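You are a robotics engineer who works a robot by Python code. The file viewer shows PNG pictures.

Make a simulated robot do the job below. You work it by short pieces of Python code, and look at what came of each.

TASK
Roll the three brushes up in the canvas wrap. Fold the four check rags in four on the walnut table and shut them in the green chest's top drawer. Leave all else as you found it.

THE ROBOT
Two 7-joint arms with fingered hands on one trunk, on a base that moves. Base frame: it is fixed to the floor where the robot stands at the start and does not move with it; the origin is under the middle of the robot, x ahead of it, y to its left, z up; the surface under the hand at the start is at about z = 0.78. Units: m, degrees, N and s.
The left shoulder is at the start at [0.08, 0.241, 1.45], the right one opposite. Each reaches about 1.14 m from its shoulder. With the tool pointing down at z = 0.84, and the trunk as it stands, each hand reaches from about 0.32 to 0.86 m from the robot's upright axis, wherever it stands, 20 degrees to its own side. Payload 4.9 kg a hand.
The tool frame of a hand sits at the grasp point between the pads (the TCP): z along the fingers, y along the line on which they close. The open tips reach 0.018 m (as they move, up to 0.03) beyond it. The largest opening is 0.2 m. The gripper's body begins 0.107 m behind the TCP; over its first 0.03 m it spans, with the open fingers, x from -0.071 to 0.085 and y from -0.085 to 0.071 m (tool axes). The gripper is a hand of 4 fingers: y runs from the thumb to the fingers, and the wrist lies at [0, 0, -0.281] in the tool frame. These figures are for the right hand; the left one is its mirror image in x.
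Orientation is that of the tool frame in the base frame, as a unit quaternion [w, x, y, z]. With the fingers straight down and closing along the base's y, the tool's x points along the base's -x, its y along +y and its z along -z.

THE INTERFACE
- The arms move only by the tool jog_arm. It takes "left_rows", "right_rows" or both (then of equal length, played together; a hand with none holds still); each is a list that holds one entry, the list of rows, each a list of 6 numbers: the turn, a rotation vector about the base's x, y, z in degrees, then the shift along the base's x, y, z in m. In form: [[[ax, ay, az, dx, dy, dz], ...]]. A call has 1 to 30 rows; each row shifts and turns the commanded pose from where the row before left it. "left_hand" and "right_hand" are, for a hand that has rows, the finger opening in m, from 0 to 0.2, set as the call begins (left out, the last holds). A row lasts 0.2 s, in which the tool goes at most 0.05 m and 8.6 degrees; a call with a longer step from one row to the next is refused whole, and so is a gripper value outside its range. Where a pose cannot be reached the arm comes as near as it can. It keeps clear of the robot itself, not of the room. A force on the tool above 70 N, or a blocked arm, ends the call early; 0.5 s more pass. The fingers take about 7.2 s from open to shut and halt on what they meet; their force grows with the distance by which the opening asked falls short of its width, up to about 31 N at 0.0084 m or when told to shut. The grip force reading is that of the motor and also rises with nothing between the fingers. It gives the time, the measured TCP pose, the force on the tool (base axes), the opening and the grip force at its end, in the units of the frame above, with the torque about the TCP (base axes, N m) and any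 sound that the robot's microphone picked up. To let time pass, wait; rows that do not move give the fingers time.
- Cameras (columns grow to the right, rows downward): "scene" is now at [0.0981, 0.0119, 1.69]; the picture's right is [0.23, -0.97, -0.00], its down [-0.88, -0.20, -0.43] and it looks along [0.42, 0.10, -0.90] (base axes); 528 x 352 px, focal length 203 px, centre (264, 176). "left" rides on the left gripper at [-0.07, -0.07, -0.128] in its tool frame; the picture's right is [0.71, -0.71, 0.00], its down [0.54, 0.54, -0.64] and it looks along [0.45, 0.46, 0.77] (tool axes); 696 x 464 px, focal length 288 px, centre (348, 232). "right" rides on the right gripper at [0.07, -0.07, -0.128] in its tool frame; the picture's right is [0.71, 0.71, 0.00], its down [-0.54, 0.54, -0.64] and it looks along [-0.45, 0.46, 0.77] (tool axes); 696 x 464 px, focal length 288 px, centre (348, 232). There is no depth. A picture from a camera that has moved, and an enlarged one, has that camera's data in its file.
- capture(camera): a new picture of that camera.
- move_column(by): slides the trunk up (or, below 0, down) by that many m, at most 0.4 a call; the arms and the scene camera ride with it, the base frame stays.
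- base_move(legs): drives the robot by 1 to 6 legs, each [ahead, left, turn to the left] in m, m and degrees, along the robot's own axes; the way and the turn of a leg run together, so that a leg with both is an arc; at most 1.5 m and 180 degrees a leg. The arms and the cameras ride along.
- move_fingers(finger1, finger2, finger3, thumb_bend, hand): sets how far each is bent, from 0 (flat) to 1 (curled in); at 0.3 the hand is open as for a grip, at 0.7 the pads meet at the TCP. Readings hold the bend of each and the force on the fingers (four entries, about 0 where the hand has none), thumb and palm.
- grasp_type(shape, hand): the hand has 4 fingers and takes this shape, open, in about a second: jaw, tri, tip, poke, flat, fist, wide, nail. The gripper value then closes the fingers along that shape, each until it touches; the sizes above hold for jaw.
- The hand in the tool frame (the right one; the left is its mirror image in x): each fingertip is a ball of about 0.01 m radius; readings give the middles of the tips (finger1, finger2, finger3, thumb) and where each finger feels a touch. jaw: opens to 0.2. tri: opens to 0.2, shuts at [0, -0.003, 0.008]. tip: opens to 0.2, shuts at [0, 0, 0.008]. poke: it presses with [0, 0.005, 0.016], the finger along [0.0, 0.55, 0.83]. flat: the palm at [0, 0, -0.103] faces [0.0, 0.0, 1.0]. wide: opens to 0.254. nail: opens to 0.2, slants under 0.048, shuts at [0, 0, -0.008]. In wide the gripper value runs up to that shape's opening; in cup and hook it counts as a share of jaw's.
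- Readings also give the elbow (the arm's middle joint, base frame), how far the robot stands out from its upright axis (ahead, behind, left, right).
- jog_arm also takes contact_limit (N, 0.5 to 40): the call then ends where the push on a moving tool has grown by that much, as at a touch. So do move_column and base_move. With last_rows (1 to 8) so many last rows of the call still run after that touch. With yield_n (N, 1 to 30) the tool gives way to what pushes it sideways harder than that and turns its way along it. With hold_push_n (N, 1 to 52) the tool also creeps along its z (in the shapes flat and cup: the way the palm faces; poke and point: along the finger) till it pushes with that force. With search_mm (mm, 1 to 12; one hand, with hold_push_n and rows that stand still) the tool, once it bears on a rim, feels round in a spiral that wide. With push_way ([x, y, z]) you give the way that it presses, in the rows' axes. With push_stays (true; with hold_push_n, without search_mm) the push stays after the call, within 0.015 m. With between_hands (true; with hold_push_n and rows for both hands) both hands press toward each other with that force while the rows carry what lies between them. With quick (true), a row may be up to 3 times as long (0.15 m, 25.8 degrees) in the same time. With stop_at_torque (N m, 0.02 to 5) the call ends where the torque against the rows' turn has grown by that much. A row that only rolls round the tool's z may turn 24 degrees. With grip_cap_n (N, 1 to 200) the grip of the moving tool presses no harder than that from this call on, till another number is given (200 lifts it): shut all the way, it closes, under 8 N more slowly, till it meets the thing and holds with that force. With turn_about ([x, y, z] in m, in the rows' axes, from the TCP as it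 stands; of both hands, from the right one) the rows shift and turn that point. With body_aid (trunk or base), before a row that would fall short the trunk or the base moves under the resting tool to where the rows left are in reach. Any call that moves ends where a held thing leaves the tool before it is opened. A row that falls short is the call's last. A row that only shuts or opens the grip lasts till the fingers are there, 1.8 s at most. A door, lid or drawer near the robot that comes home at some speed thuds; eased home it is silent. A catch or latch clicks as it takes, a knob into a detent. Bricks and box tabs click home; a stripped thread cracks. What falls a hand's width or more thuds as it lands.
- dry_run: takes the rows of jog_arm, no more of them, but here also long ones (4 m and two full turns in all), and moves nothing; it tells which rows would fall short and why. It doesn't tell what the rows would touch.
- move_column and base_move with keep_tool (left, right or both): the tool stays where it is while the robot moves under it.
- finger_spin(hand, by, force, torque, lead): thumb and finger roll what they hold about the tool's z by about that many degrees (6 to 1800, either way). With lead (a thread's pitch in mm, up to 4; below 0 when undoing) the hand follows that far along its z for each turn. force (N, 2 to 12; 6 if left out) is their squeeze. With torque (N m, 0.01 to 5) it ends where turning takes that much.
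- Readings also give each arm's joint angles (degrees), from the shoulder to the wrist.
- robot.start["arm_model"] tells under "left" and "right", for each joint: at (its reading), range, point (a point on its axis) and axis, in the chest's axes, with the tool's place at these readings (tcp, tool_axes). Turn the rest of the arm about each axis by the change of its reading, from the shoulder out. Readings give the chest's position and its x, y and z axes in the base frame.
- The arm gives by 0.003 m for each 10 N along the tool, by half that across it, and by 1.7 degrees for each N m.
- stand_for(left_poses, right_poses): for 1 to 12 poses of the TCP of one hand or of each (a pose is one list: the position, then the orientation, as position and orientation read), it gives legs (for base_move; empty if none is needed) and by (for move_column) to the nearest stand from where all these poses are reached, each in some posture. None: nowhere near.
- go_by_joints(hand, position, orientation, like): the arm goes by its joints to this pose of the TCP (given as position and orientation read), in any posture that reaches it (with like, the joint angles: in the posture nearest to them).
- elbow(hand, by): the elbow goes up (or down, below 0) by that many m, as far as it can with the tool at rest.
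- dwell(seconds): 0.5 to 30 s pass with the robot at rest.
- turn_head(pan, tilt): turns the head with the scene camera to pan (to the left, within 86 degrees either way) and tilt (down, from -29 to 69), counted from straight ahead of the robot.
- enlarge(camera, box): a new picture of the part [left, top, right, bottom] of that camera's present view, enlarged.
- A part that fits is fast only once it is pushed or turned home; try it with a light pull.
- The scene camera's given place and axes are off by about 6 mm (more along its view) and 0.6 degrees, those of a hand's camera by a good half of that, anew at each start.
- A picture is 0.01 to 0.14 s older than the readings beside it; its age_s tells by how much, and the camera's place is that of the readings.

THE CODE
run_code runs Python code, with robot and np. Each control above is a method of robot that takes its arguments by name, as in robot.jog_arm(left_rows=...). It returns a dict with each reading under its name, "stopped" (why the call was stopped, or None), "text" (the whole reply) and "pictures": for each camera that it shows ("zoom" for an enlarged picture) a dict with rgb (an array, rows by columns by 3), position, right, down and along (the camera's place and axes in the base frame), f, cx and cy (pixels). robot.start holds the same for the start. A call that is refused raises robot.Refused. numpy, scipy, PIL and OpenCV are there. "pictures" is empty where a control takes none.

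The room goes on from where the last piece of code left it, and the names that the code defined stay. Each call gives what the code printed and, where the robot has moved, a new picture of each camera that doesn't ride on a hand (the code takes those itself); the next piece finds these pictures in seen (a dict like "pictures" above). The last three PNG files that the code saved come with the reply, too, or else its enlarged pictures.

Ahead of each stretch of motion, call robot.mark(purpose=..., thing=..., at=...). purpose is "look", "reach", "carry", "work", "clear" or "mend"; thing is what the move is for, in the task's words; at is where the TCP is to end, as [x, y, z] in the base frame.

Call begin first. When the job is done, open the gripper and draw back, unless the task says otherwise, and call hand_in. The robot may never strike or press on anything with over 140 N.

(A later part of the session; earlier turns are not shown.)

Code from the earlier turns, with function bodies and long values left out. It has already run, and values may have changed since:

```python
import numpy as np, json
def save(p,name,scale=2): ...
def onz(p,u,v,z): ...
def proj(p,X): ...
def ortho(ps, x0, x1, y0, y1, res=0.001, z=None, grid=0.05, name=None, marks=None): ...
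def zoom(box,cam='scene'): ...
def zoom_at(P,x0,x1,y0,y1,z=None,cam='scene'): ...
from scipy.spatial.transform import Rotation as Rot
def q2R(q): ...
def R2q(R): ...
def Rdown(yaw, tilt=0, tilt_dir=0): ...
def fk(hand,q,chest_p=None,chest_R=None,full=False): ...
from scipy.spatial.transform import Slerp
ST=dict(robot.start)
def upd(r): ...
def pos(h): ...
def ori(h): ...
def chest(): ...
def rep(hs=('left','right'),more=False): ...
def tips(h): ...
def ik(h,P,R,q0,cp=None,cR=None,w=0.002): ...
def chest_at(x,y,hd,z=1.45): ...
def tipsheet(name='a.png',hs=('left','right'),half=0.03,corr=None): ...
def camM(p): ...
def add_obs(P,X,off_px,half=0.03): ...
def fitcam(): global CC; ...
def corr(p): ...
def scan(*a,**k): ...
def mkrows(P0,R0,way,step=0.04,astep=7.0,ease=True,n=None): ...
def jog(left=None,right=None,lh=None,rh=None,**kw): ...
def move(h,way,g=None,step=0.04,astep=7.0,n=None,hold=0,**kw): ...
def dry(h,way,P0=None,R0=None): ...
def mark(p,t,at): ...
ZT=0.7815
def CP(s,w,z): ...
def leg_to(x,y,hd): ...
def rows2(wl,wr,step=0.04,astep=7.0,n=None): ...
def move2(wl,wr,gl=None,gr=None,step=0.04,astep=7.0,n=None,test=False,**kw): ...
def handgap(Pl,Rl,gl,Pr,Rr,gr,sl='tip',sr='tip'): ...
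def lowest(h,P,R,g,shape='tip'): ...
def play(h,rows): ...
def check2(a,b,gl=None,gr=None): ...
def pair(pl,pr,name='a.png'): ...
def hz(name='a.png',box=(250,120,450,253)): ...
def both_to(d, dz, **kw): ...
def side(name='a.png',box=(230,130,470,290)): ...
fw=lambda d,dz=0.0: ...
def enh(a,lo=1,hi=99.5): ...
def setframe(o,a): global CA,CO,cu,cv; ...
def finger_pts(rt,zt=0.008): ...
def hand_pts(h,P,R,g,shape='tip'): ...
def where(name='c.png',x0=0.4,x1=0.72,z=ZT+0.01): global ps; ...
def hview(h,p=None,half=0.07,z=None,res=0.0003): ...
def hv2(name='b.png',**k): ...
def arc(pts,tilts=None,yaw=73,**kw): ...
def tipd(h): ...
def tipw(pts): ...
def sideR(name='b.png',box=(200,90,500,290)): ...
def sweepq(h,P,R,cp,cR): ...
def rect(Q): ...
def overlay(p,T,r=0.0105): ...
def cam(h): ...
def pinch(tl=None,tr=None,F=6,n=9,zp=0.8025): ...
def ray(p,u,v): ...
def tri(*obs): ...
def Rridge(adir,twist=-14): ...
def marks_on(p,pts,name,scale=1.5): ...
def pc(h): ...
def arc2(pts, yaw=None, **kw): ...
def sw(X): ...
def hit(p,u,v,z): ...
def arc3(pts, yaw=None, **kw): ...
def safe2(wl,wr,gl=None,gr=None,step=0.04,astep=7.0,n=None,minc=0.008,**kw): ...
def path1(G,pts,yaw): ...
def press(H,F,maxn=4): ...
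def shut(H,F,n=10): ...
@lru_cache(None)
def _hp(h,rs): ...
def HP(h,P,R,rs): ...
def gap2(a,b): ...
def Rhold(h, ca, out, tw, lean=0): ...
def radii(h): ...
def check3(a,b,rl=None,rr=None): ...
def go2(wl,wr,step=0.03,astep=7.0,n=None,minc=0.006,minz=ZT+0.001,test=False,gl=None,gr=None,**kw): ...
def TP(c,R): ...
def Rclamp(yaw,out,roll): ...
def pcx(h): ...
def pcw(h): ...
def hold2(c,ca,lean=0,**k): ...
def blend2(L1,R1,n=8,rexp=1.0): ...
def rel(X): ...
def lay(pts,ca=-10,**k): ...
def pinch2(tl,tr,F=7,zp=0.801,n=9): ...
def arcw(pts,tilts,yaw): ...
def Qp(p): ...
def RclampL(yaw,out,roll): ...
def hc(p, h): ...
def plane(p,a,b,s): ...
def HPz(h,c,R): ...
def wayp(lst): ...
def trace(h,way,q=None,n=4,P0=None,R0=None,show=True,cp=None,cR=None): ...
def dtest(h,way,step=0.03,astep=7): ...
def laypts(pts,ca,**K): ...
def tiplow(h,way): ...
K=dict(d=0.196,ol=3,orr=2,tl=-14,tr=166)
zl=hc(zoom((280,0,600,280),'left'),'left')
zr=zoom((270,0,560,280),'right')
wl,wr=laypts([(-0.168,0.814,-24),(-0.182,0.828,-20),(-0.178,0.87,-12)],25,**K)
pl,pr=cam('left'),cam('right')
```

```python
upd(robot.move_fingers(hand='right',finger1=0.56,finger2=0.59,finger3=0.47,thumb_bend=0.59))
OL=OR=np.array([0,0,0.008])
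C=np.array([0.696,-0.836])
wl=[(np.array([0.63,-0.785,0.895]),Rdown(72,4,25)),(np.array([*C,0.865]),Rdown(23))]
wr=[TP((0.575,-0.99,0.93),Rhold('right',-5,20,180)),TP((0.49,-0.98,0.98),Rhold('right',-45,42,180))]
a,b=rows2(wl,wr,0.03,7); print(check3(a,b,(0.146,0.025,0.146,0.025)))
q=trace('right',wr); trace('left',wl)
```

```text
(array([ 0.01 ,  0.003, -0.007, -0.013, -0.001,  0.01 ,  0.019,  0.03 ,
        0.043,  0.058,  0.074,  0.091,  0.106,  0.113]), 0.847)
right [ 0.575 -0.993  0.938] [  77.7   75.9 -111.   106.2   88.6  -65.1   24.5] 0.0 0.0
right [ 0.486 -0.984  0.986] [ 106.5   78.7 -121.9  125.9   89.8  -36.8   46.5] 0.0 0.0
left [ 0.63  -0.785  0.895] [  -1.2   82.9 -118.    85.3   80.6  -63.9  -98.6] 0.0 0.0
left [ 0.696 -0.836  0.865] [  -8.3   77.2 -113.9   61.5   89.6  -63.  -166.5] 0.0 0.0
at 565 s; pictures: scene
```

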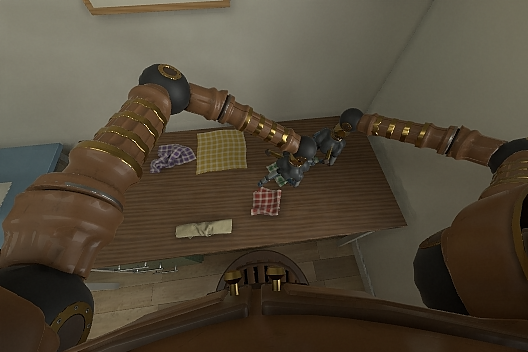

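```python
def elb(h,q):
    cp,cR=chest(); return fk(h,q,cp,cR,True)[0][[3,5]].round(3)
print(ST['right_elbow'],elb('right',ST['right_joint angles']))
wl=[(np.array([0.63,-0.785,0.895]),Rdown(72,4,25)),(np.array([*C,0.865]),Rdown(23))]
wr=[TP((0.665,-0.99,0.94),Rhold('right',5,8,180)),TP((0.665,-1.02,0.99),Rhold('right',-10,18,180))]
a,b=rows2(wl,wr,0.03,7); print(check3(a,b,(0.146,0.025,0.146,0.025)))
q=trace('right',wr); print(elb('right',q)); print(dtest('left',wl),dtest('right',wr))
for f in (-35,-20,-10):
    v=np.array([-np.sin(np.radians(f)),np.cos(np.radians(f)),0]); Apt=np.array([0.69,-0.70,0.97])
    Rb=Rhold('right',f,86,180); w=[TP(Apt-0.16*v+[0,0,-0.03],Rb),TP(Apt-0.075*v+[0,0,-0.04],Rb)]
    q2=trace('right',w,q=q,P0=wr[-1][0],R0=wr[-1][1]); print(f,elb('right',q2))
```

```text
[0.278, -1.196, 1.306] [[ 0.279 -1.197  1.305]
 [ 0.603 -0.988  1.151]]
(array([0.016, 0.02 , 0.024, 0.029, 0.033, 0.037, 0.034, 0.032, 0.03 ,
       0.028, 0.028, 0.031, 0.036, 0.039]), 0.847)
right [ 0.665 -0.991  0.948] [  62.    79.4 -108.5   97.1   84.2  -70.    23.6] 0.0 0.0
right [ 0.665 -1.022  0.998] [  69.4   78.7 -102.5   96.3   93.4  -70.1   27.1] 0.0 0.0
[[ 0.259 -1.218  1.352]
 [ 0.649 -1.108  1.265]]
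(14, 'every row is in reach') (8, 'every row is in reach')
right [ 0.594 -0.838  0.941] [ 106.5   40.9 -120.7   96.1  132.1  -51.7  -15.5] 0.0 0.0
right [ 0.642 -0.768  0.931] [  98.4   35.9 -118.9   94.6  128.7  -45.   -13.9] 0.0 0.0
-35 [[ 0.089 -1.047  1.075]
 [ 0.482 -0.997  0.95 ]]
right [ 0.633 -0.858  0.941] [ 86.4  35.6 -96.4  79.2 125.4 -74.9 -11.9] 0.0 0.0
right [ 0.662 -0.778  0.931] [ 81.3  31.9 -97.   80.9 122.7 -67.7 -10.8] 0.0 0.0
-20 [[ 0.168 -1.032  1.066]
 [ 0.566 -1.041  0.95 ]]
right [ 0.661 -0.865  0.941] [ 68.8  40.8 -87.5  64.9 130.6 -84.5 -16.9] 0.0 0.0
right [ 0.676 -0.782  0.931] [ 66.2  37.1 -89.   69.6 128.2 -76.8 -15.1] 0.0 0.0
-10 [[ 0.237 -1.049  1.092]
 [ 0.627 -1.058  0.95 ]]
at 565 s; pictures: scene
```

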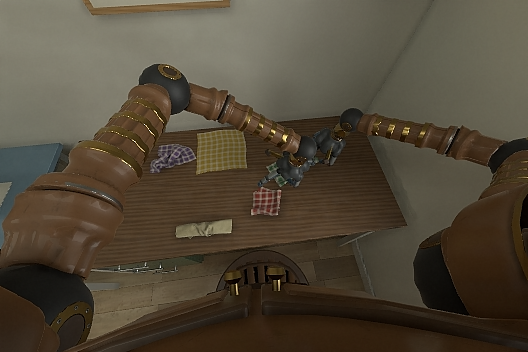

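```python
wr=[TP((0.675,-0.985,0.945),Rhold('right',8,10,180)),TP((0.69,-1.0,1.0),Rhold('right',-5,24,180))]
a,b=rows2(wl,wr,0.03,7); print(check3(a,b,(0.146,0.025,0.146,0.025))); print(elb('right',trace('right',wr,show=False)))
mark('reach','green check rag',[*C,0.8])
r=go2(wl,wr,gl=0.047)
rep(); print(ST['right_elbow'],ST['left_fingertips'],ST['left_shape'])
pl,pr=cam('left'),cam('right'); pair(pl,pr,'a.png')
ortho([pl],0.5,0.9,-1.05,-0.6,res=0.0005,z=ZT+0.004,name='b.png',marks=[C]);
```

```text
(array([0.017, 0.022, 0.027, 0.032, 0.036, 0.038, 0.032, 0.029, 0.024,
       0.02 , 0.021, 0.027, 0.029, 0.03 ]), 0.847)
[[ 0.282 -1.207  1.34 ]
 [ 0.68  -1.117  1.264]]
t 568.4 stopped None base [0.0822, -0.5483, -7.9] chest z 1.4483
  left [0.696, -0.836, 0.8651] z [-0.  0. -1.] y [-0.4   0.92  0.  ] F [0.8, -1.7, -0.6] gap 0.0468 grip 0.0 ff [0.1, 0.0, 0.0, 0.1, 0.0, 0.0] q [-7.9, 78.2, -114.9, 63.2, 89.9, -62.4, -165.0]
  right [0.6898, -1.0035, 1.0071] z [ 0.03  0.4  -0.91] y [ 1.   -0.08 -0.  ] F [1.0, -0.2, -0.4] gap 0.0437 grip 0.2 ff [0.0, 0.1, 0.0, 0.0, 0.2, 0.1] q [66.3, 78.2, -100.6, 91.3, 100.6, -71.2, 18.1]
[0.28, -1.208, 1.3489] [[-0.1455, -0.0008, -0.0131], [0.0004, 0.0332, 0.0083], [0.1458, -0.0001, -0.0128], [0.0004, -0.0326, 0.008]] tip
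at 568 s; pictures: scene, a.png, b.png
```

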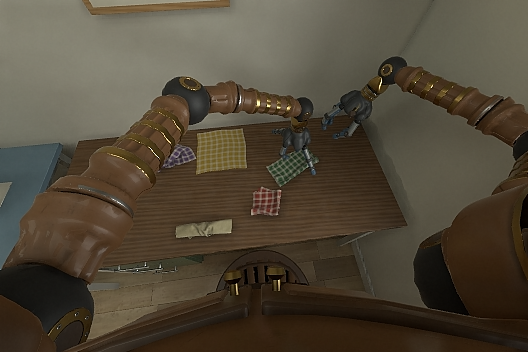

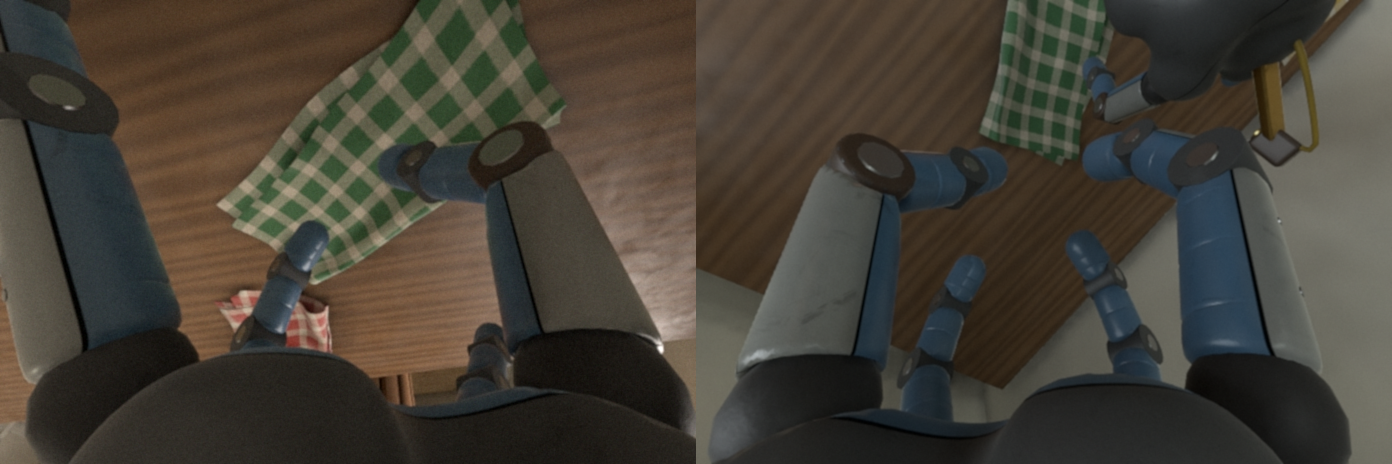

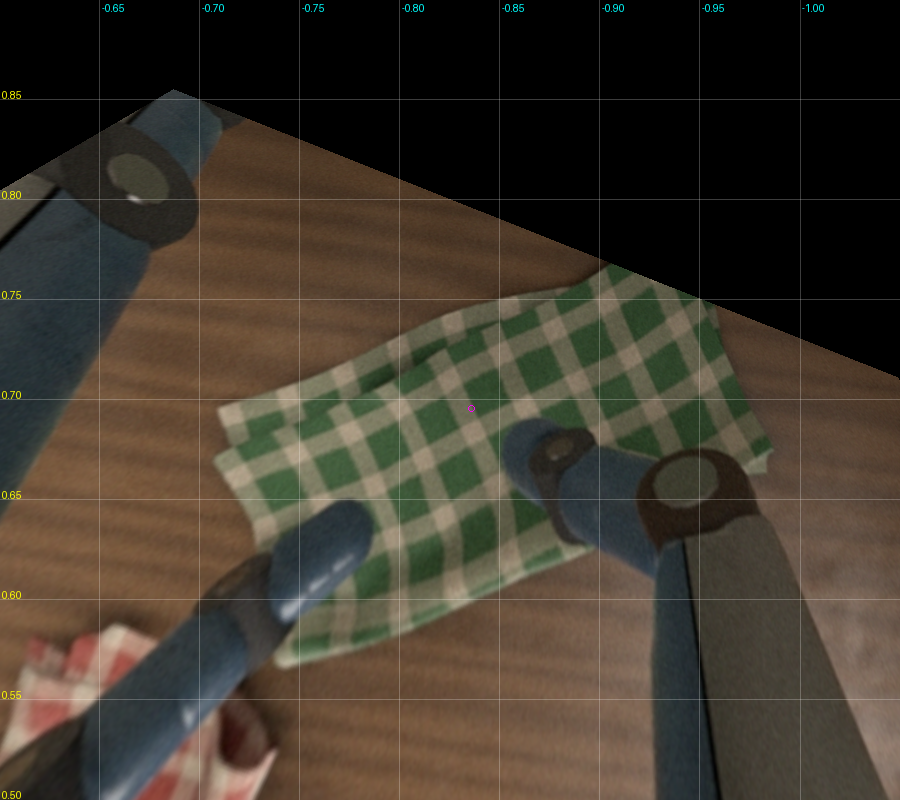

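```python
C=np.array([0.697,-0.838])
mark('reach','green check rag',[*C,0.8])
pinch2(C,None,F=8,zp=0.8003)
rep('left',True)
pl=cam('left'); zl=zoom((200,40,560,300),'left'); zs=corr(zoom((255,135,335,195),'scene')); save(zl,'a.png',1.5); save(zs,'b.png',2)
```

```text
pressed [('left', 0.7996, 8.3)] 0
shut [('left', 0.8, 7.4, 0.0204, 30.9)]
t 575.0 stopped None base [0.0822, -0.5483, -7.9] chest z 1.4479
  left [0.6983, -0.8385, 0.8] z [ 0. -0. -1.] y [-0.4   0.92 -0.  ] F [0.0, -2.3, 7.4] gap 0.0015 grip 30.9 ff [0.0, 0.0, 0.1, 0.0, 0.0, 0.0] q [-11.6, 72.0, -114.9, 53.2, 89.3, -59.3, -169.7]
    tips [[-0.1153, 0.0005, 0.0063], [0.0013, 0.0113, 0.0063], [0.1159, -0.0005, 0.0059], [-0.0001, -0.009, 0.0078]] bend [0.26, 0.7, 0.26, 0.7] T [-0.02, 0.05, 0.2] elbow [0.572, -0.498, 1.293]
at 575 s; pictures: scene, a.png, b.png
```

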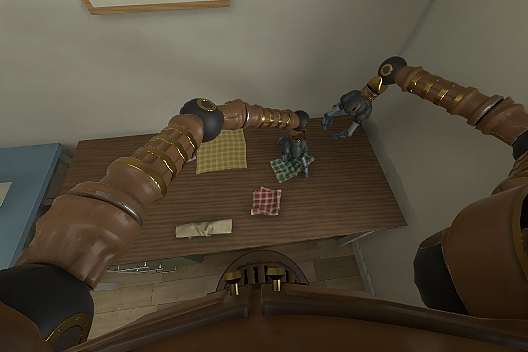

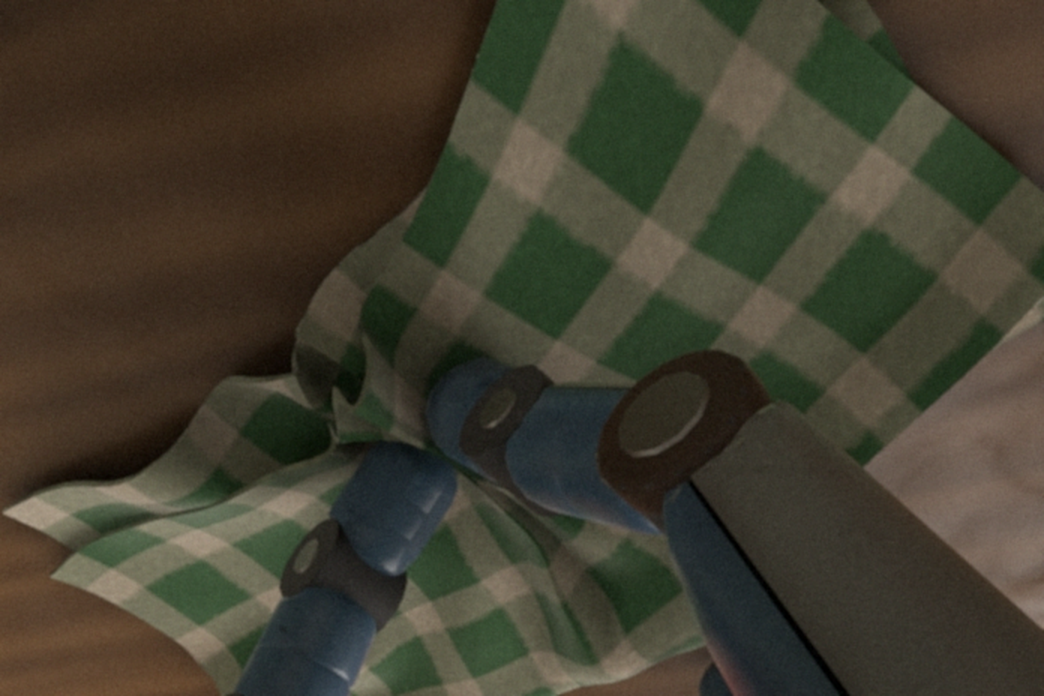

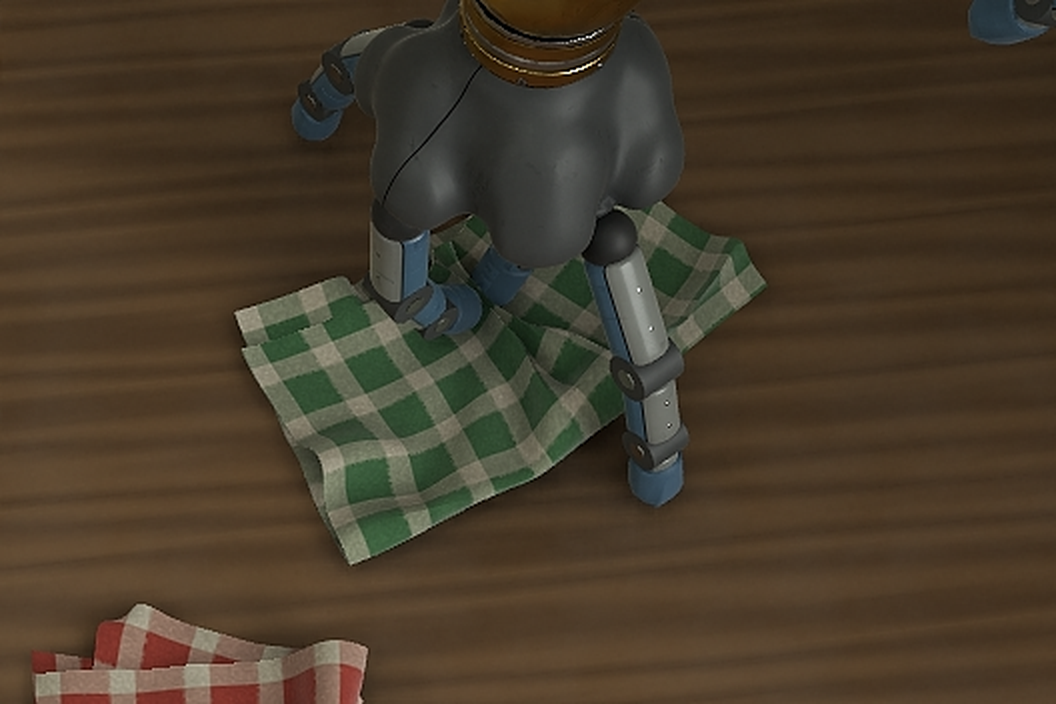

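```python
def sync2(wl,wr,step=0.03,astep=7.0):
    W={'left':[(pos('left'),ori('left'))]+list(wl),'right':[(pos('right'),ori('right'))]+list(wr)}
    c=[max(max(np.linalg.norm(np.array(W[h][i+1][0])-W[h][i][0])/step,np.degrees((W[h][i+1][1]*W[h][i][1].inv()).magnitude())/astep,1e-6) for h in W) for i in range(len(wl))]
    s=np.concatenate([[0],np.cumsum(c)]); n=max(1,int(np.ceil(s[-1]))+(2 if s[-1]>2 else 0)); w=np.ones(n)
    if n>=5: w[0]=w[-1]=0.4; w[1]=w[-2]=0.8
    u=np.concatenate([[0],np.cumsum(w)])/w.sum()*s[-1]; u[-1]=s[-1]; out=[]
    for h in W:
        PP=np.stack([np.interp(u,s,[p[0][k] for p in W[h]]) for k in range(3)],1); RR=Slerp(s,Rot.concatenate([p[1] for p in W[h]]))(np.clip(u,0,s[-1]))
        out.append([list(map(float,np.concatenate([np.degrees((RR[i+1]*RR[i].inv()).as_rotvec()),PP[i+1]-PP[i]]))) for i in range(n)])
    return out
def gs2(wl,wr,step=0.03,astep=7.0,minc=0.006,minz=ZT+0.001,test=False,gl=None,gr=None,rl=None,rr=None,**kw):
    a,b=sync2(wl,wr,step,astep); c,low=check3(a,b,rl,rr)
    t=robot.dry_run(left_rows=[a[:30]],right_rows=[b[:30]])['text']
    if test or c.min()<minc or low<minz or not t.startswith('every row'):
        print('NOT MOVED',len(a),c,low,t[:(22 if t.startswith('every') else 500)]); return None
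    return jog(left=a,right=b,lh=gl,rh=gr,**kw)
def uv(f): 
    u=np.array([np.cos(np.radians(f)),np.sin(np.radians(f)),0]); return u,np.array([-u[1],u[0],0])
OL=pcx('left'); OR=np.array([0,0,0.008])
u2,v2=uv(-67); c=np.array([*C,0.793]); Apt=np.array([0.69,-0.735,0.975]); u3,v3=uv(-28)
wl=[HPz('left',c-0.008*v2+[0,0,0.05],Rhold('left',-67,6,0)),HPz('left',c-0.022*v2+[0,0,0.11],Rhold('left',-67,18,0)),HPz('left',c-0.03*v2+[0,0,0.17],Rhold('left',-66,30,0)),HPz('left',Apt,Rhold('left',-28,36,0))]
R0=(pos('right'),ori('right'))
wr=[R0,R0,TP((0.68,-1.0,0.995),Rhold('right',-8,34,180)),TP(Apt-0.175*v3+[0,0,-0.03],Rhold('right',-26,78,180))]
gs2(wl,wr,step=0.025,astep=6,test=True)
print(elb('right',trace('right',wr,show=False)))
```

```text
NOT MOVED 17 [0.051 0.052 0.051 0.043 0.042 0.049 0.059 0.061 0.073 0.071 0.062 0.053
 0.047 0.046 0.053 0.062 0.068] 0.7911 left hand would fall short: row 2, 3, 4, 5, 6, 7, 8 (row 2: joint 7 at its end (1 is at the shoulder); short by 0.004 m and 1.0 degrees; another posture of the arm reaches the last pose; with body_aid the robot looks for a place from which the rows are in reach)
left fingertips at the last pose, as now bent (base frame): [[0.735, -0.652, 0.905], [0.681, -0.73, 0.972], [0.646, -0.816, 1.041], [0.698, -0.739, 0.971]]
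right fingertips at the last pose, as now bent (base frame): [[0.612, -0.881, 0.9
[[ 0.085 -1.09   1.106]
 [ 0.484 -1.143  1.005]]
at 575 s; pictures: scene
```

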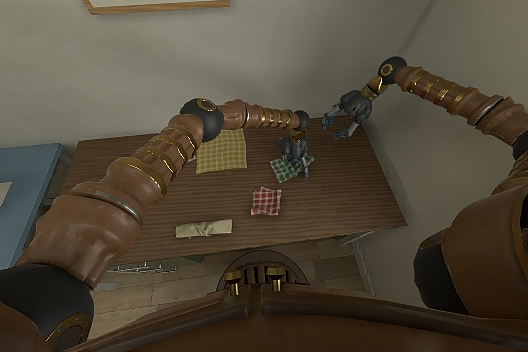

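```python
wl=[HPz('left',c-0.008*v2+[0,0,0.05],Rhold('left',-66,1,0)),HPz('left',c-0.022*v2+[0,0.005,0.11],Rhold('left',-62,9,0)),HPz('left',c-0.03*v2+[0,0.02,0.168],Rhold('left',-52,22,0)),HPz('left',Apt,Rhold('left',-28,36,0))]
mark('work','green check rag',wl[-1][0])
r=gs2(wl,wr,step=0.022,astep=6)
rep(); print(tipd('left'))
pl,pr=cam('left'),cam('right'); pair(pl,pr,'a.png'); zs=corr(zoom((235,110,325,190),'scene')); save(zs,'b.png',2)
```

```text
t 579.1 stopped None base [0.0822, -0.5483, -7.9] chest z 1.4489
  left [0.6924, -0.7314, 0.9774] z [-0.28 -0.52 -0.81] y [-0.88  0.47 -0.  ] F [-0.2, -2.5, 0.1] gap 0.0015 grip 31.6 ff [0.0, 0.1, 0.0, 0.1, 0.0, 0.0] q [27.5, 73.9, -103.6, 87.7, 105.6, -53.8, -150.5]
  right [0.6045, -0.8965, 0.9456] z [ 0.43  0.88 -0.2 ] y [ 0.9  -0.44 -0.  ] F [1.4, -1.4, -0.9] gap 0.0437 grip 0.0 ff [0.0, 0.1, 0.0, 0.0, 0.0, 0.0] q [98.3, 40.9, -105.0, 90.5, 121.1, -67.1, -5.5]
0.0198
at 580 s; pictures: scene, a.png, b.png
```

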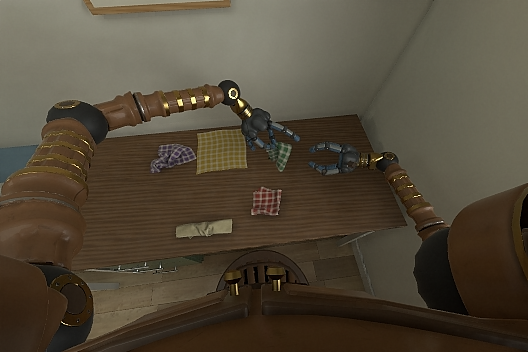

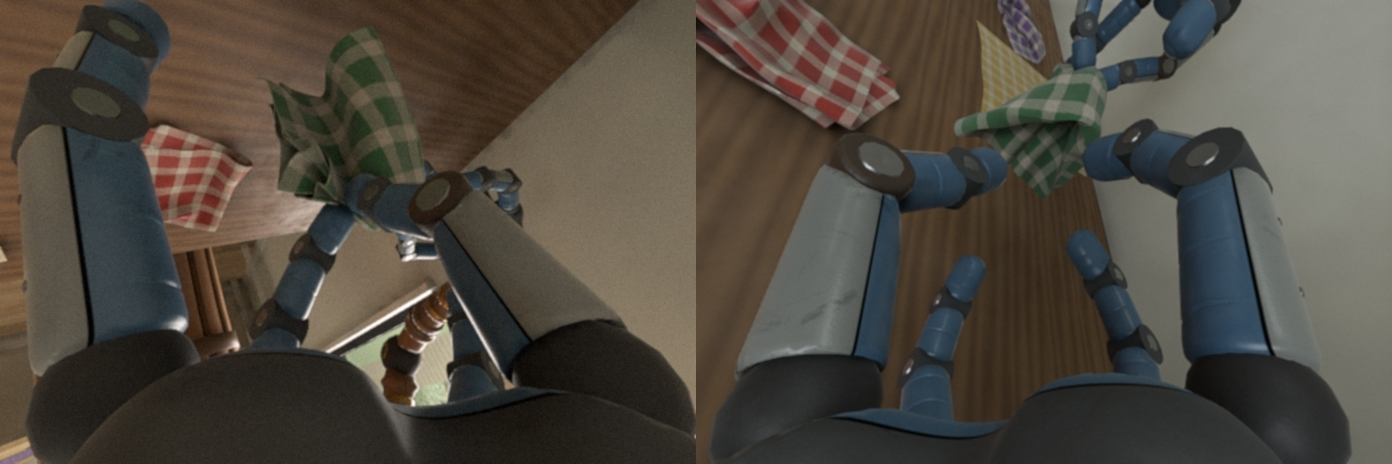

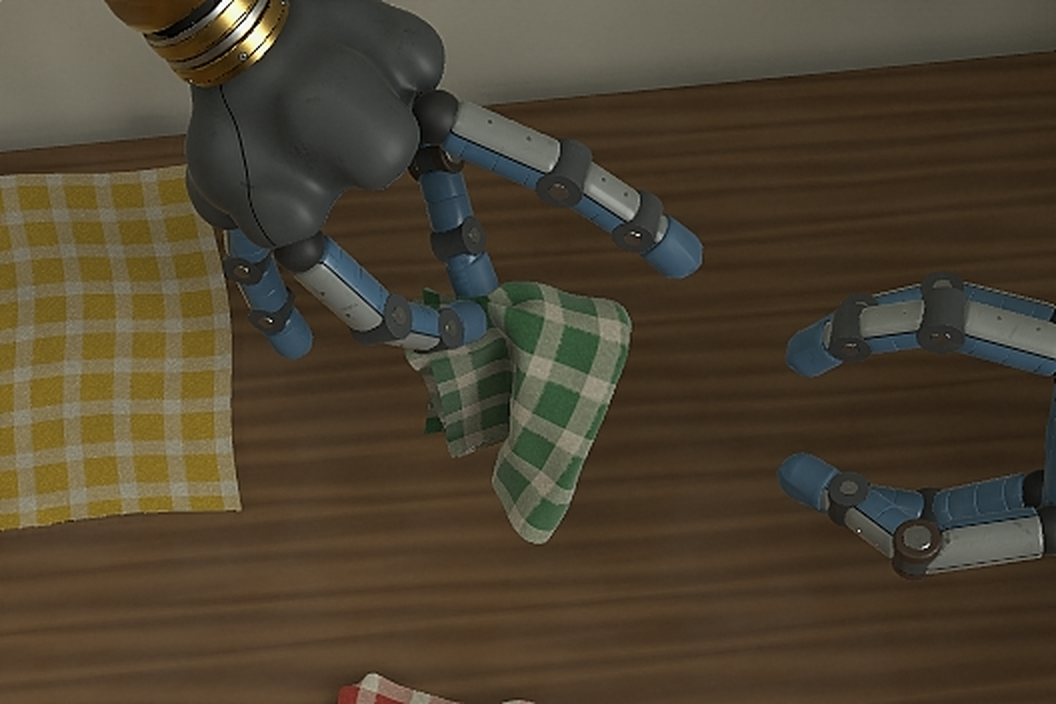

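```python
zl=hc(zoom((230,10,500,260),'left'),'left'); zr=hc(zoom((240,45,450,205),'right'),'right'); zs=corr(zoom((260,135,305,175),'scene'))
save(zl,'a.png',1.6); save(zr,'b.png',1.6); save(zs,'c.png',2); print(pcw('left'),zl['position'],zr['position'])
```

```text
[ 0.68951848 -0.73490537  0.97123707] [ 0.8161 -0.6471  1.0383] [ 0.4928 -0.9656  1.0407]
at 580 s; pictures: a.png, b.png, c.png
```

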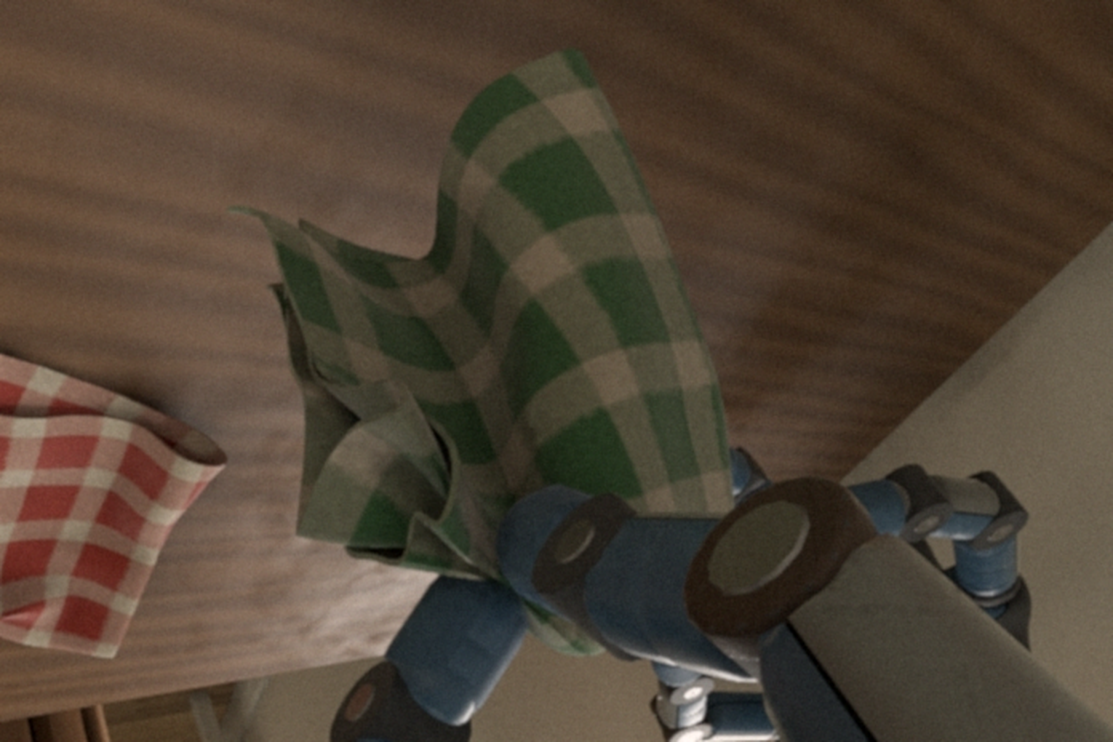

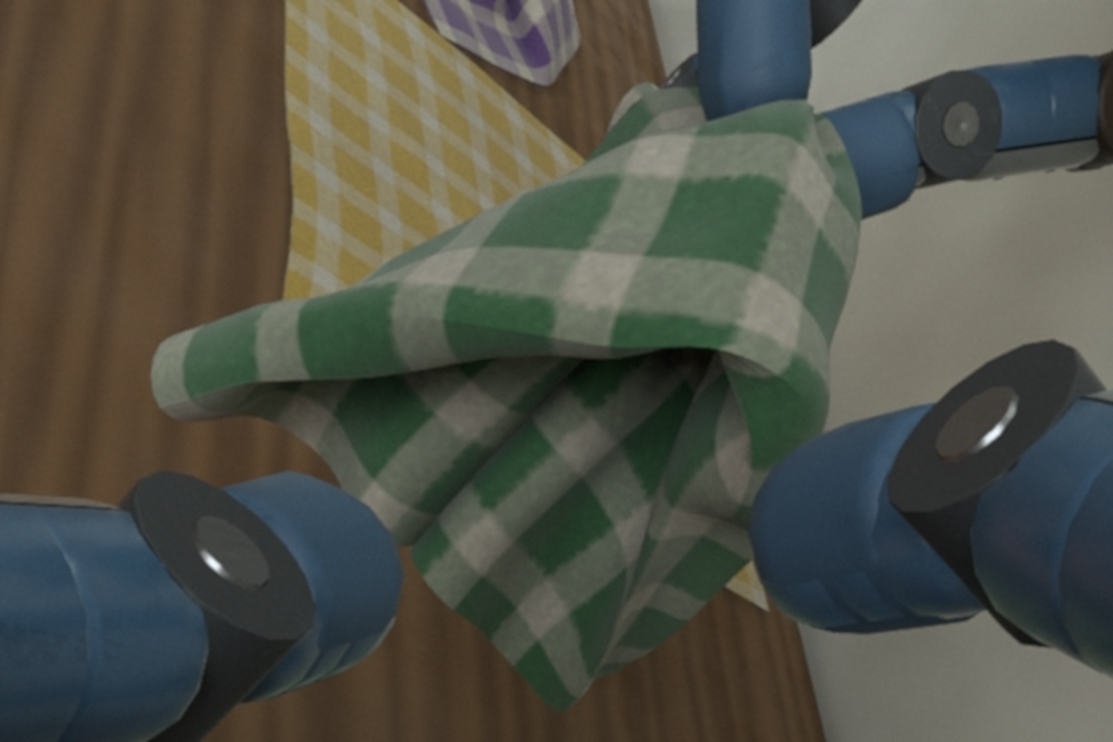

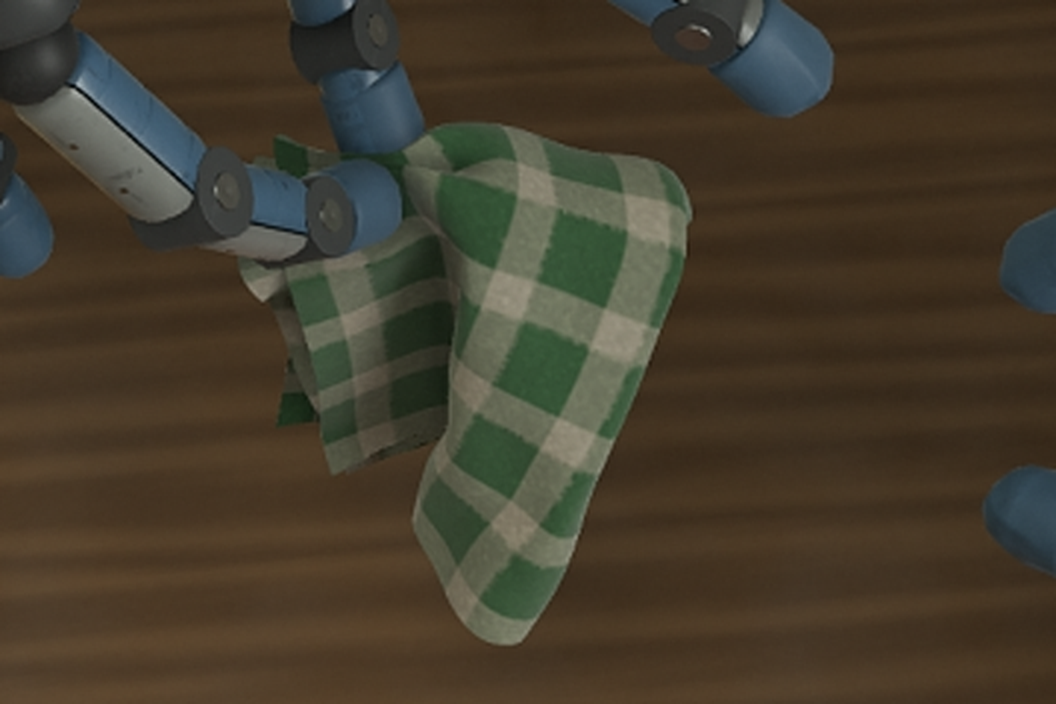

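```python
G={}
for nm,a,b in (('x5',(648,212),(772,315)),('x4',(618,335),(592,285)),('x3',(567,440),(440,268)),('y5',(535,187),(808,185)),('y4',(510,292),(660,152)),('tube5',(686,215),(765,362)),('nearend',(505,642),(160,385))):
    X=tri((zs,a[0]/2,a[1]/2),(zr,b[0]/1.6,b[1]/1.6)); G[nm]=X[0]; print(nm,X,np.round(proj(zl,X[0])*1.6))
X=tri((zl,575/1.6,50/1.6),(zr,565/1.6,708/1.6)); G['farend']=X[0]; print('farend',X,np.round(proj(zs,X[0])*2))
X=tri((zl,690/1.6,360/1.6),(zr,700/1.6,530/1.6)); print('far 7?',X,np.round(proj(zs,X[0])*2))
A0=pcw('left')
for k,X in G.items(): print(k,np.round([(X-A0)@u3,(X-A0)@v3,X[2]-A0[2]],3))
```

```text
x5 (array([ 0.6612, -0.7982,  0.968 ]), [0.0015, 0.0015]) [677. 606.]
x4 (array([ 0.6401, -0.7868,  0.9483]), [0.0015, 0.0015]) [576. 598.]
x3 (array([ 0.6263, -0.772 ,  0.9271]), [0.0011, 0.0011]) [484. 574.]
y5 (array([ 0.6688, -0.7709,  0.9779]), [0.0006, 0.0006]) [628. 644.]
y4 (array([ 0.65  , -0.7607,  0.9622]), [0.001, 0.001]) [533. 639.]
tube5 (array([ 0.6595, -0.8077,  0.9654]), [0.0019, 0.0019]) [696. 596.]
nearend (array([ 0.6082, -0.7562,  0.8625]), [0.0004, 0.0004]) [345. 455.]
farend (array([ 0.7304, -0.792 ,  0.8503]), [0.0027, 0.0027]) [510. 273.]
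far 7? (array([ 0.6996, -0.7996,  0.9227]), [0.005, 0.005]) [591. 202.]
x5 [ 0.005 -0.069 -0.003]
x4 [-0.019 -0.069 -0.023]
x3 [-0.038 -0.062 -0.044]
y5 [-0.001 -0.042  0.007]
y4 [-0.023 -0.041 -0.009]
tube5 [ 0.008 -0.078 -0.006]
nearend [-0.062 -0.057 -0.109]
farend [ 0.063 -0.031 -0.121]
at 580 s; pictures: none, as the robot has not moved
```

```python
Pc=A0+0.008*u3-0.063*v3+[0,0,-0.024]; Rb=Rhold('right',-28,85,180)
mark('reach','green check rag',Pc)
upd(robot.move_fingers(hand='left',finger1=0.47,finger2=0.76,thumb_bend=0.76,finger3=0.0))
print(ST['left_fingertips'],tipd('left'))
Lh=(pos('left'),ori('left'))
wr=[TP(Pc-0.05*v3,Rhold('right',-28,84,180)),TP(Pc,Rb)]
gs2([Lh,Lh],wr,test=True)
gs2([Lh,Lh],wr,test=True,rr=(0.055,0.043,0.068,0.043))
```

```text
[[-0.0808, 0.0001, 0.0118], [0.0, 0.0108, 0.0058], [0.1404, 0.0002, -0.0101], [-0.0001, -0.0097, 0.0082]] 0.0206
NOT MOVED 6 [ 0.059  0.042  0.023  0.009  0.001 -0.002] 0.8512 every row is in reach

NOT MOVED 6 [ 0.055  0.038  0.018  0.001 -0.005 -0.007] 0.8512 every row is in reach
at 581 s; pictures: scene
```

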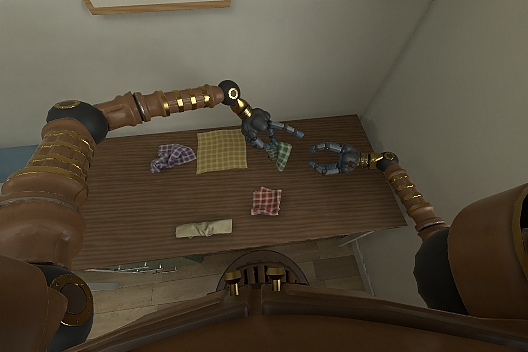

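```python
upd(robot.capture(camera='scene')); print(ST['left_fingertips'],radii('left'),radii('right'))
def closest(Lp,Rp,rl=None,rr=None):
    A_=HP('left',*Lp,rl or radii('left')); B_=HP('right',*Rp,rr or radii('right'))
    D=np.linalg.norm(A_[:,None,:3]-B_[None,:,:3],axis=2)-A_[:,None,3]-B_[None,:,3]; i,j=np.unravel_index(D.argmin(),D.shape)
    nm=lambda k:(['f1','f2','f3','th'][k//17]+'.%d'%(k%17)) if k<68 else 'body%d'%k
    return round(float(D.min()),3),nm(i),nm(j)
print(closest(Lh,TP(Pc,Rb)))
for r_ in (0.045,0.037,0.067,0.11): print(r_,np.round(finger_pts(r_),3).tolist())
print(np.round(finger_pts(0.146,-0.013),3).tolist())
for ob in (85,90,95):
    for oa in (36,44,50):
        print(ob,oa,closest(HPz('left',A0,Rhold('left',-28,oa,0)),TP(Pc,Rhold('right',-28,ob,180)),rl=(0.067,0.01,0.146,0.01)))
```

```text
[[-0.0808, 0.0001, 0.0118], [0.0, 0.0108, 0.0058], [0.1404, 0.0002, -0.0101], [-0.0001, -0.0097, 0.0082]] (0.081, 0.011, 0.14, 0.01) (0.045, 0.037, 0.068, 0.037)
(-0.002, 'f3.15', 'f1.9')
0.045 [[0.058, -0.11], [0.076, -0.044], [0.064, -0.007], [0.045, 0.008]]
0.037 [[0.058, -0.11], [0.071, -0.043], [0.056, -0.006], [0.037, 0.008]]
0.067 [[0.058, -0.11], [0.088, -0.049], [0.083, -0.01], [0.067, 0.008]]
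0.11 [[0.058, -0.11], [0.096, -0.054], [0.109, -0.016], [0.11, 0.008]]
[[0.058, -0.11], [0.108, -0.064], [0.134, -0.033], [0.146, -0.013]]
85 36 (0.023, 'f3.15', 'f1.7')
85 44 (0.039, 'f3.15', 'f1.7')
85 50 (0.043, 'th.15', 'f1.15')
90 36 (0.028, 'f3.15', 'f1.7')
90 44 (0.046, 'f3.15', 'f1.7')
90 50 (0.047, 'th.15', 'f1.15')
95 36 (0.035, 'f3.15', 'f1.7')
95 44 (0.05, 'f2.15', 'th.15')
95 50 (0.05, 'f2.15', 'th.15')
at 581 s; pictures: none, as the robot has not moved
```

```python
upd(robot.move_fingers(hand='right',finger1=0.54,finger2=0.575,thumb_bend=0.575))
Rb=Rhold('right',-28,88,180)
wr=[TP(Pc-0.05*v3,Rhold('right',-28,87,180)),TP(Pc,Rb)]
r=gs2([Lh,Lh],wr,step=0.022,rl=(0.075,0.01,0.146,0.01))
rep(); print(radii('left'),radii('right'))
zr=hc(zoom((230,60,500,290),'right'),'right'); zs=corr(zoom((260,132,310,178),'scene')); zl=hc(zoom((230,10,500,260),'left'),'left')
pair(zl,zr,'a.png'); save(zs,'b.png',2)
```

```text
t 584.4 stopped None base [0.0822, -0.5483, -7.9] chest z 1.4486
  left [0.6922, -0.7306, 0.977] z [-0.28 -0.52 -0.81] y [-0.88  0.47 -0.  ] F [-0.3, -2.7, -0.5] gap 0.0533 grip 0.1 ff [0.0, 0.1, 0.0, 0.1, 0.0, 0.0] q [27.6, 73.9, -103.6, 87.8, 105.5, -53.8, -150.4]
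  right [0.6631, -0.801, 0.9481] z [ 0.47  0.88 -0.04] y [ 0.88 -0.47  0.  ] F [1.9, -3.6, 1.5] gap 0.0505 grip 0.0 ff [0.0, 0.0, 0.0, 0.0, 0.0, 0.1] q [91.6, 31.2, -103.0, 87.1, 123.4, -61.8, -9.8]
(0.067, 0.011, 0.14, 0.01) (0.05, 0.042, 0.068, 0.042)
at 584 s; pictures: scene, a.png, b.png
```

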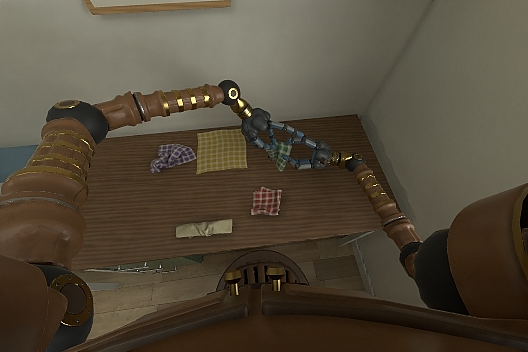

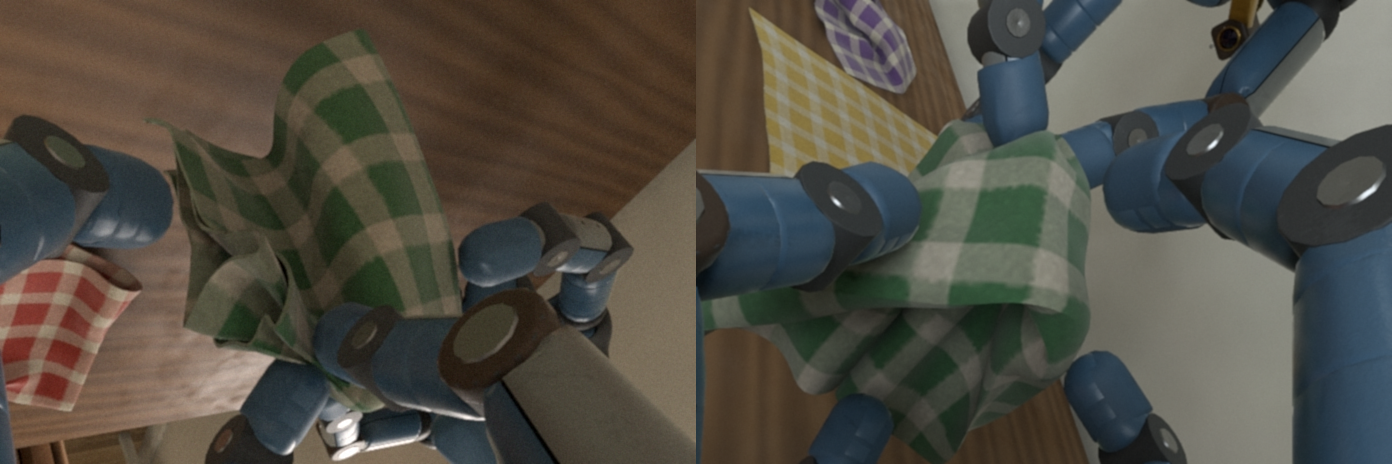

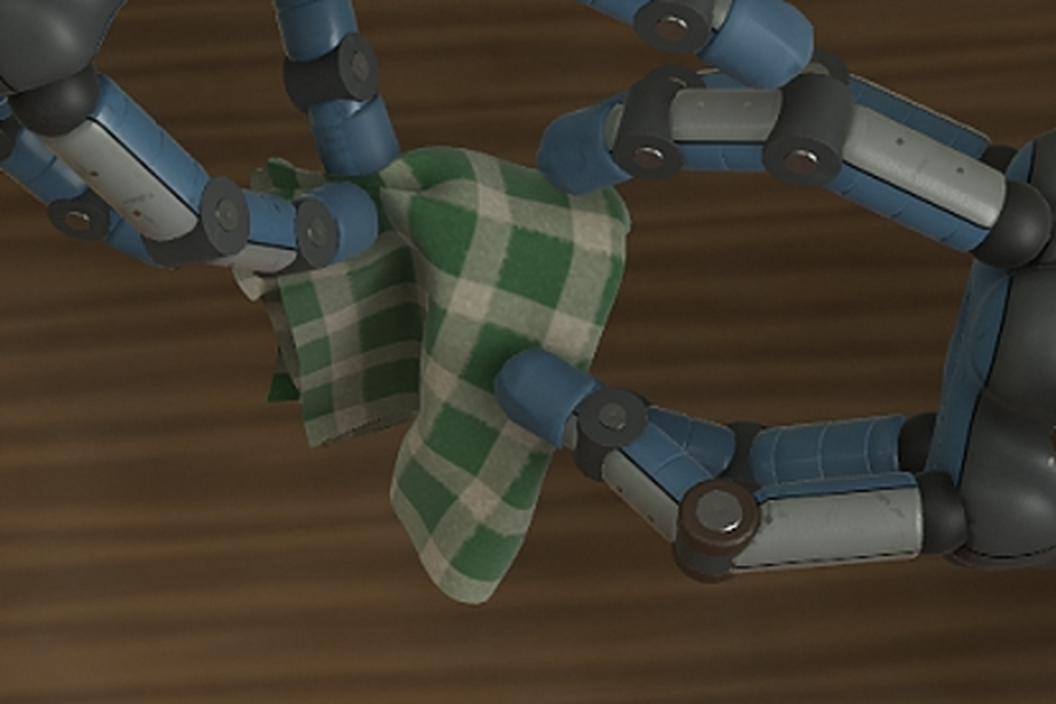

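```python
mark('reach','green check rag',Pc+0.006*v3)
r=gs2([Lh],[TP(Pc+0.006*v3,Rb)],step=0.004,rl=(0.075,0.01,0.146,0.01))
upd(robot.move_fingers(hand='right',finger2=0.76,thumb_bend=0.76))
rep('right',True); print(tipd('right'))
zr=hc(zoom((230,60,500,290),'right'),'right'); zs=corr(zoom((260,132,310,178),'scene')); zl=hc(zoom((230,10,500,260),'left'),'left')
pair(zl,zr,'a.png'); save(zs,'b.png',2)
```

```text
t 586.4 stopped None base [0.0822, -0.5483, -7.9] chest z 1.4486
  right [0.6665, -0.7964, 0.9474] z [ 0.47  0.88 -0.04] y [ 0.88 -0.47  0.  ] F [0.7, -2.9, 0.4] gap 0.0353 grip 0.1 ff [0.0, 0.0, 0.1, 0.0, 0.0, 0.0] q [91.0, 30.9, -102.7, 87.0, 123.1, -61.3, -9.7]
    tips [[0.05, 0.0004, 0.0088], [0.0, 0.0167, 0.0082], [-0.0679, -0.0001, 0.0077], [0.0003, -0.002, 0.0038]] bend [0.54, 0.67, 0.47, 0.78] T [-0.57, -0.16, 0.53] elbow [0.128, -1.025, 1.06]
0.0192
at 586 s; pictures: scene, a.png, b.png
```

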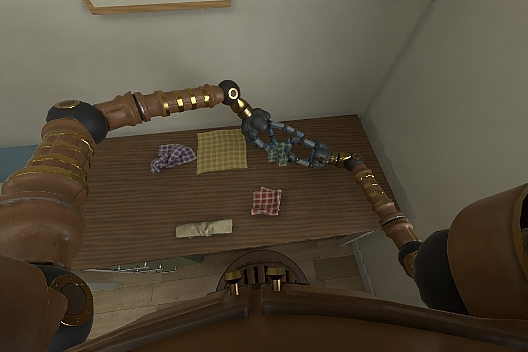

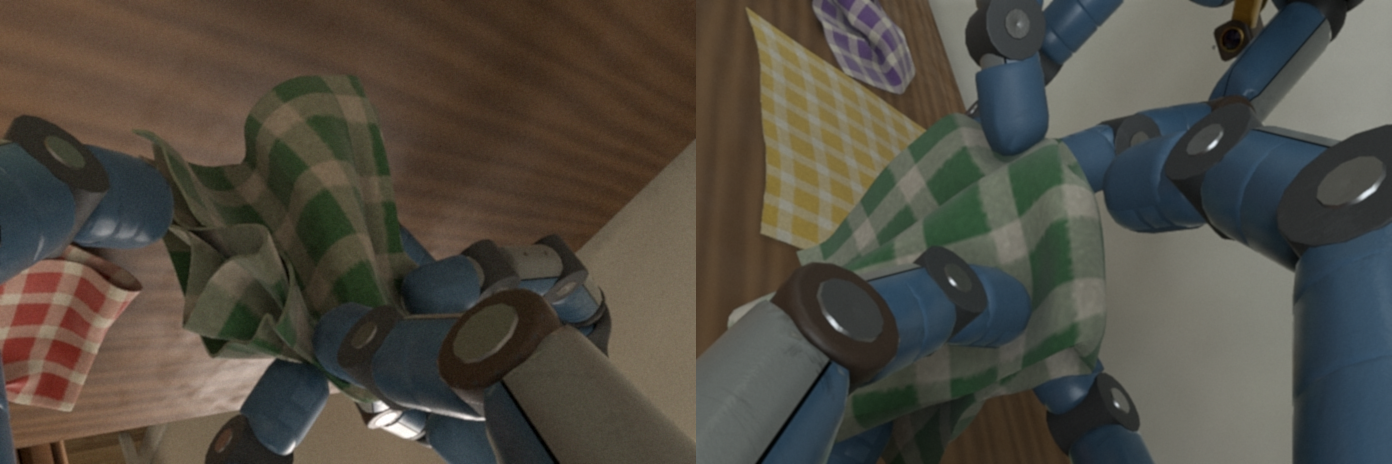

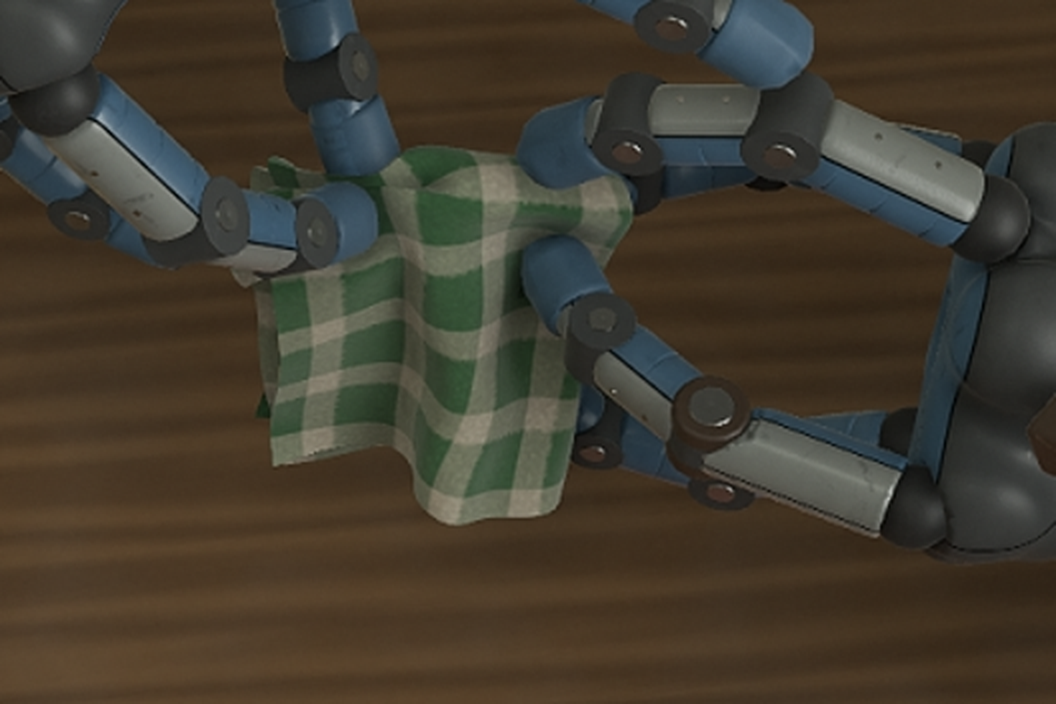

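```python
OL,OR=pcx('left'),pcx('right'); print(np.linalg.norm(pcw('left')-pcw('right')))
def radii(h):
    return tuple((0.146 if r_>0.137 else round(float(r_),3)) for r_ in (np.hypot(t[0],t[1]) for t in ST[h+'_fingertips']))
rl=(0.04,0.011,0.146,0.01); rr=(0.042,0.016,0.04,0.004)
for ol in (20,30,40,50):
  for orr in (50,58,66,75):
    s=''
    for tl in (-24,-12,0,12,24):
        L,R_=hold2((0,0,0),0,-28,d=0.072,ol=ol,orr=orr,tl=tl,tr=180)
        A_=HP('left',*L,rl); B_=HP('right',*R_,rr)
        s+=' %6.3f'%gap2(A_,B_)
    print(ol,orr,s,' low A %.3f B %.3f'%((A_[:,2]-A_[:,3]).min(),(B_[:,2]-B_[:,3]).min()))
```

```text
0.06661646210270301
20 50  -0.002 -0.008 -0.016  0.002  0.000  low A -0.029 B -0.049
20 58   0.008 -0.007 -0.016  0.008  0.010  low A -0.029 B -0.054
20 66   0.017 -0.006 -0.016  0.009  0.020  low A -0.029 B -0.059
20 75   0.020 -0.006 -0.016  0.010  0.030  low A -0.029 B -0.067
30 50   0.018 -0.005 -0.015  0.010  0.022  low A -0.037 B -0.049
30 58   0.020 -0.004 -0.014  0.012  0.030  low A -0.037 B -0.054
30 66   0.022 -0.001 -0.014  0.013  0.035  low A -0.037 B -0.059
30 75   0.026  0.001 -0.012  0.015  0.041  low A -0.037 B -0.067
40 50   0.025  0.000 -0.014  0.016  0.027  low A -0.045 B -0.049
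40 58   0.027  0.002 -0.009  0.017  0.032  low A -0.045 B -0.054
40 66   0.030  0.006 -0.002  0.020  0.038  low A -0.045 B -0.059
40 75   0.033  0.010  0.004  0.022  0.044  low A -0.045 B -0.067
50 50   0.032  0.010  0.004  0.023  0.029  low A -0.052 B -0.049
50 58   0.035  0.016  0.011  0.027  0.035  low A -0.052 B -0.054
50 66   0.038  0.020  0.016  0.030  0.041  low A -0.052 B -0.059
50 75   0.045  0.028  0.024  0.037  0.047  low A -0.052 B -0.067
at 586 s; pictures: none, as the robot has not moved
```

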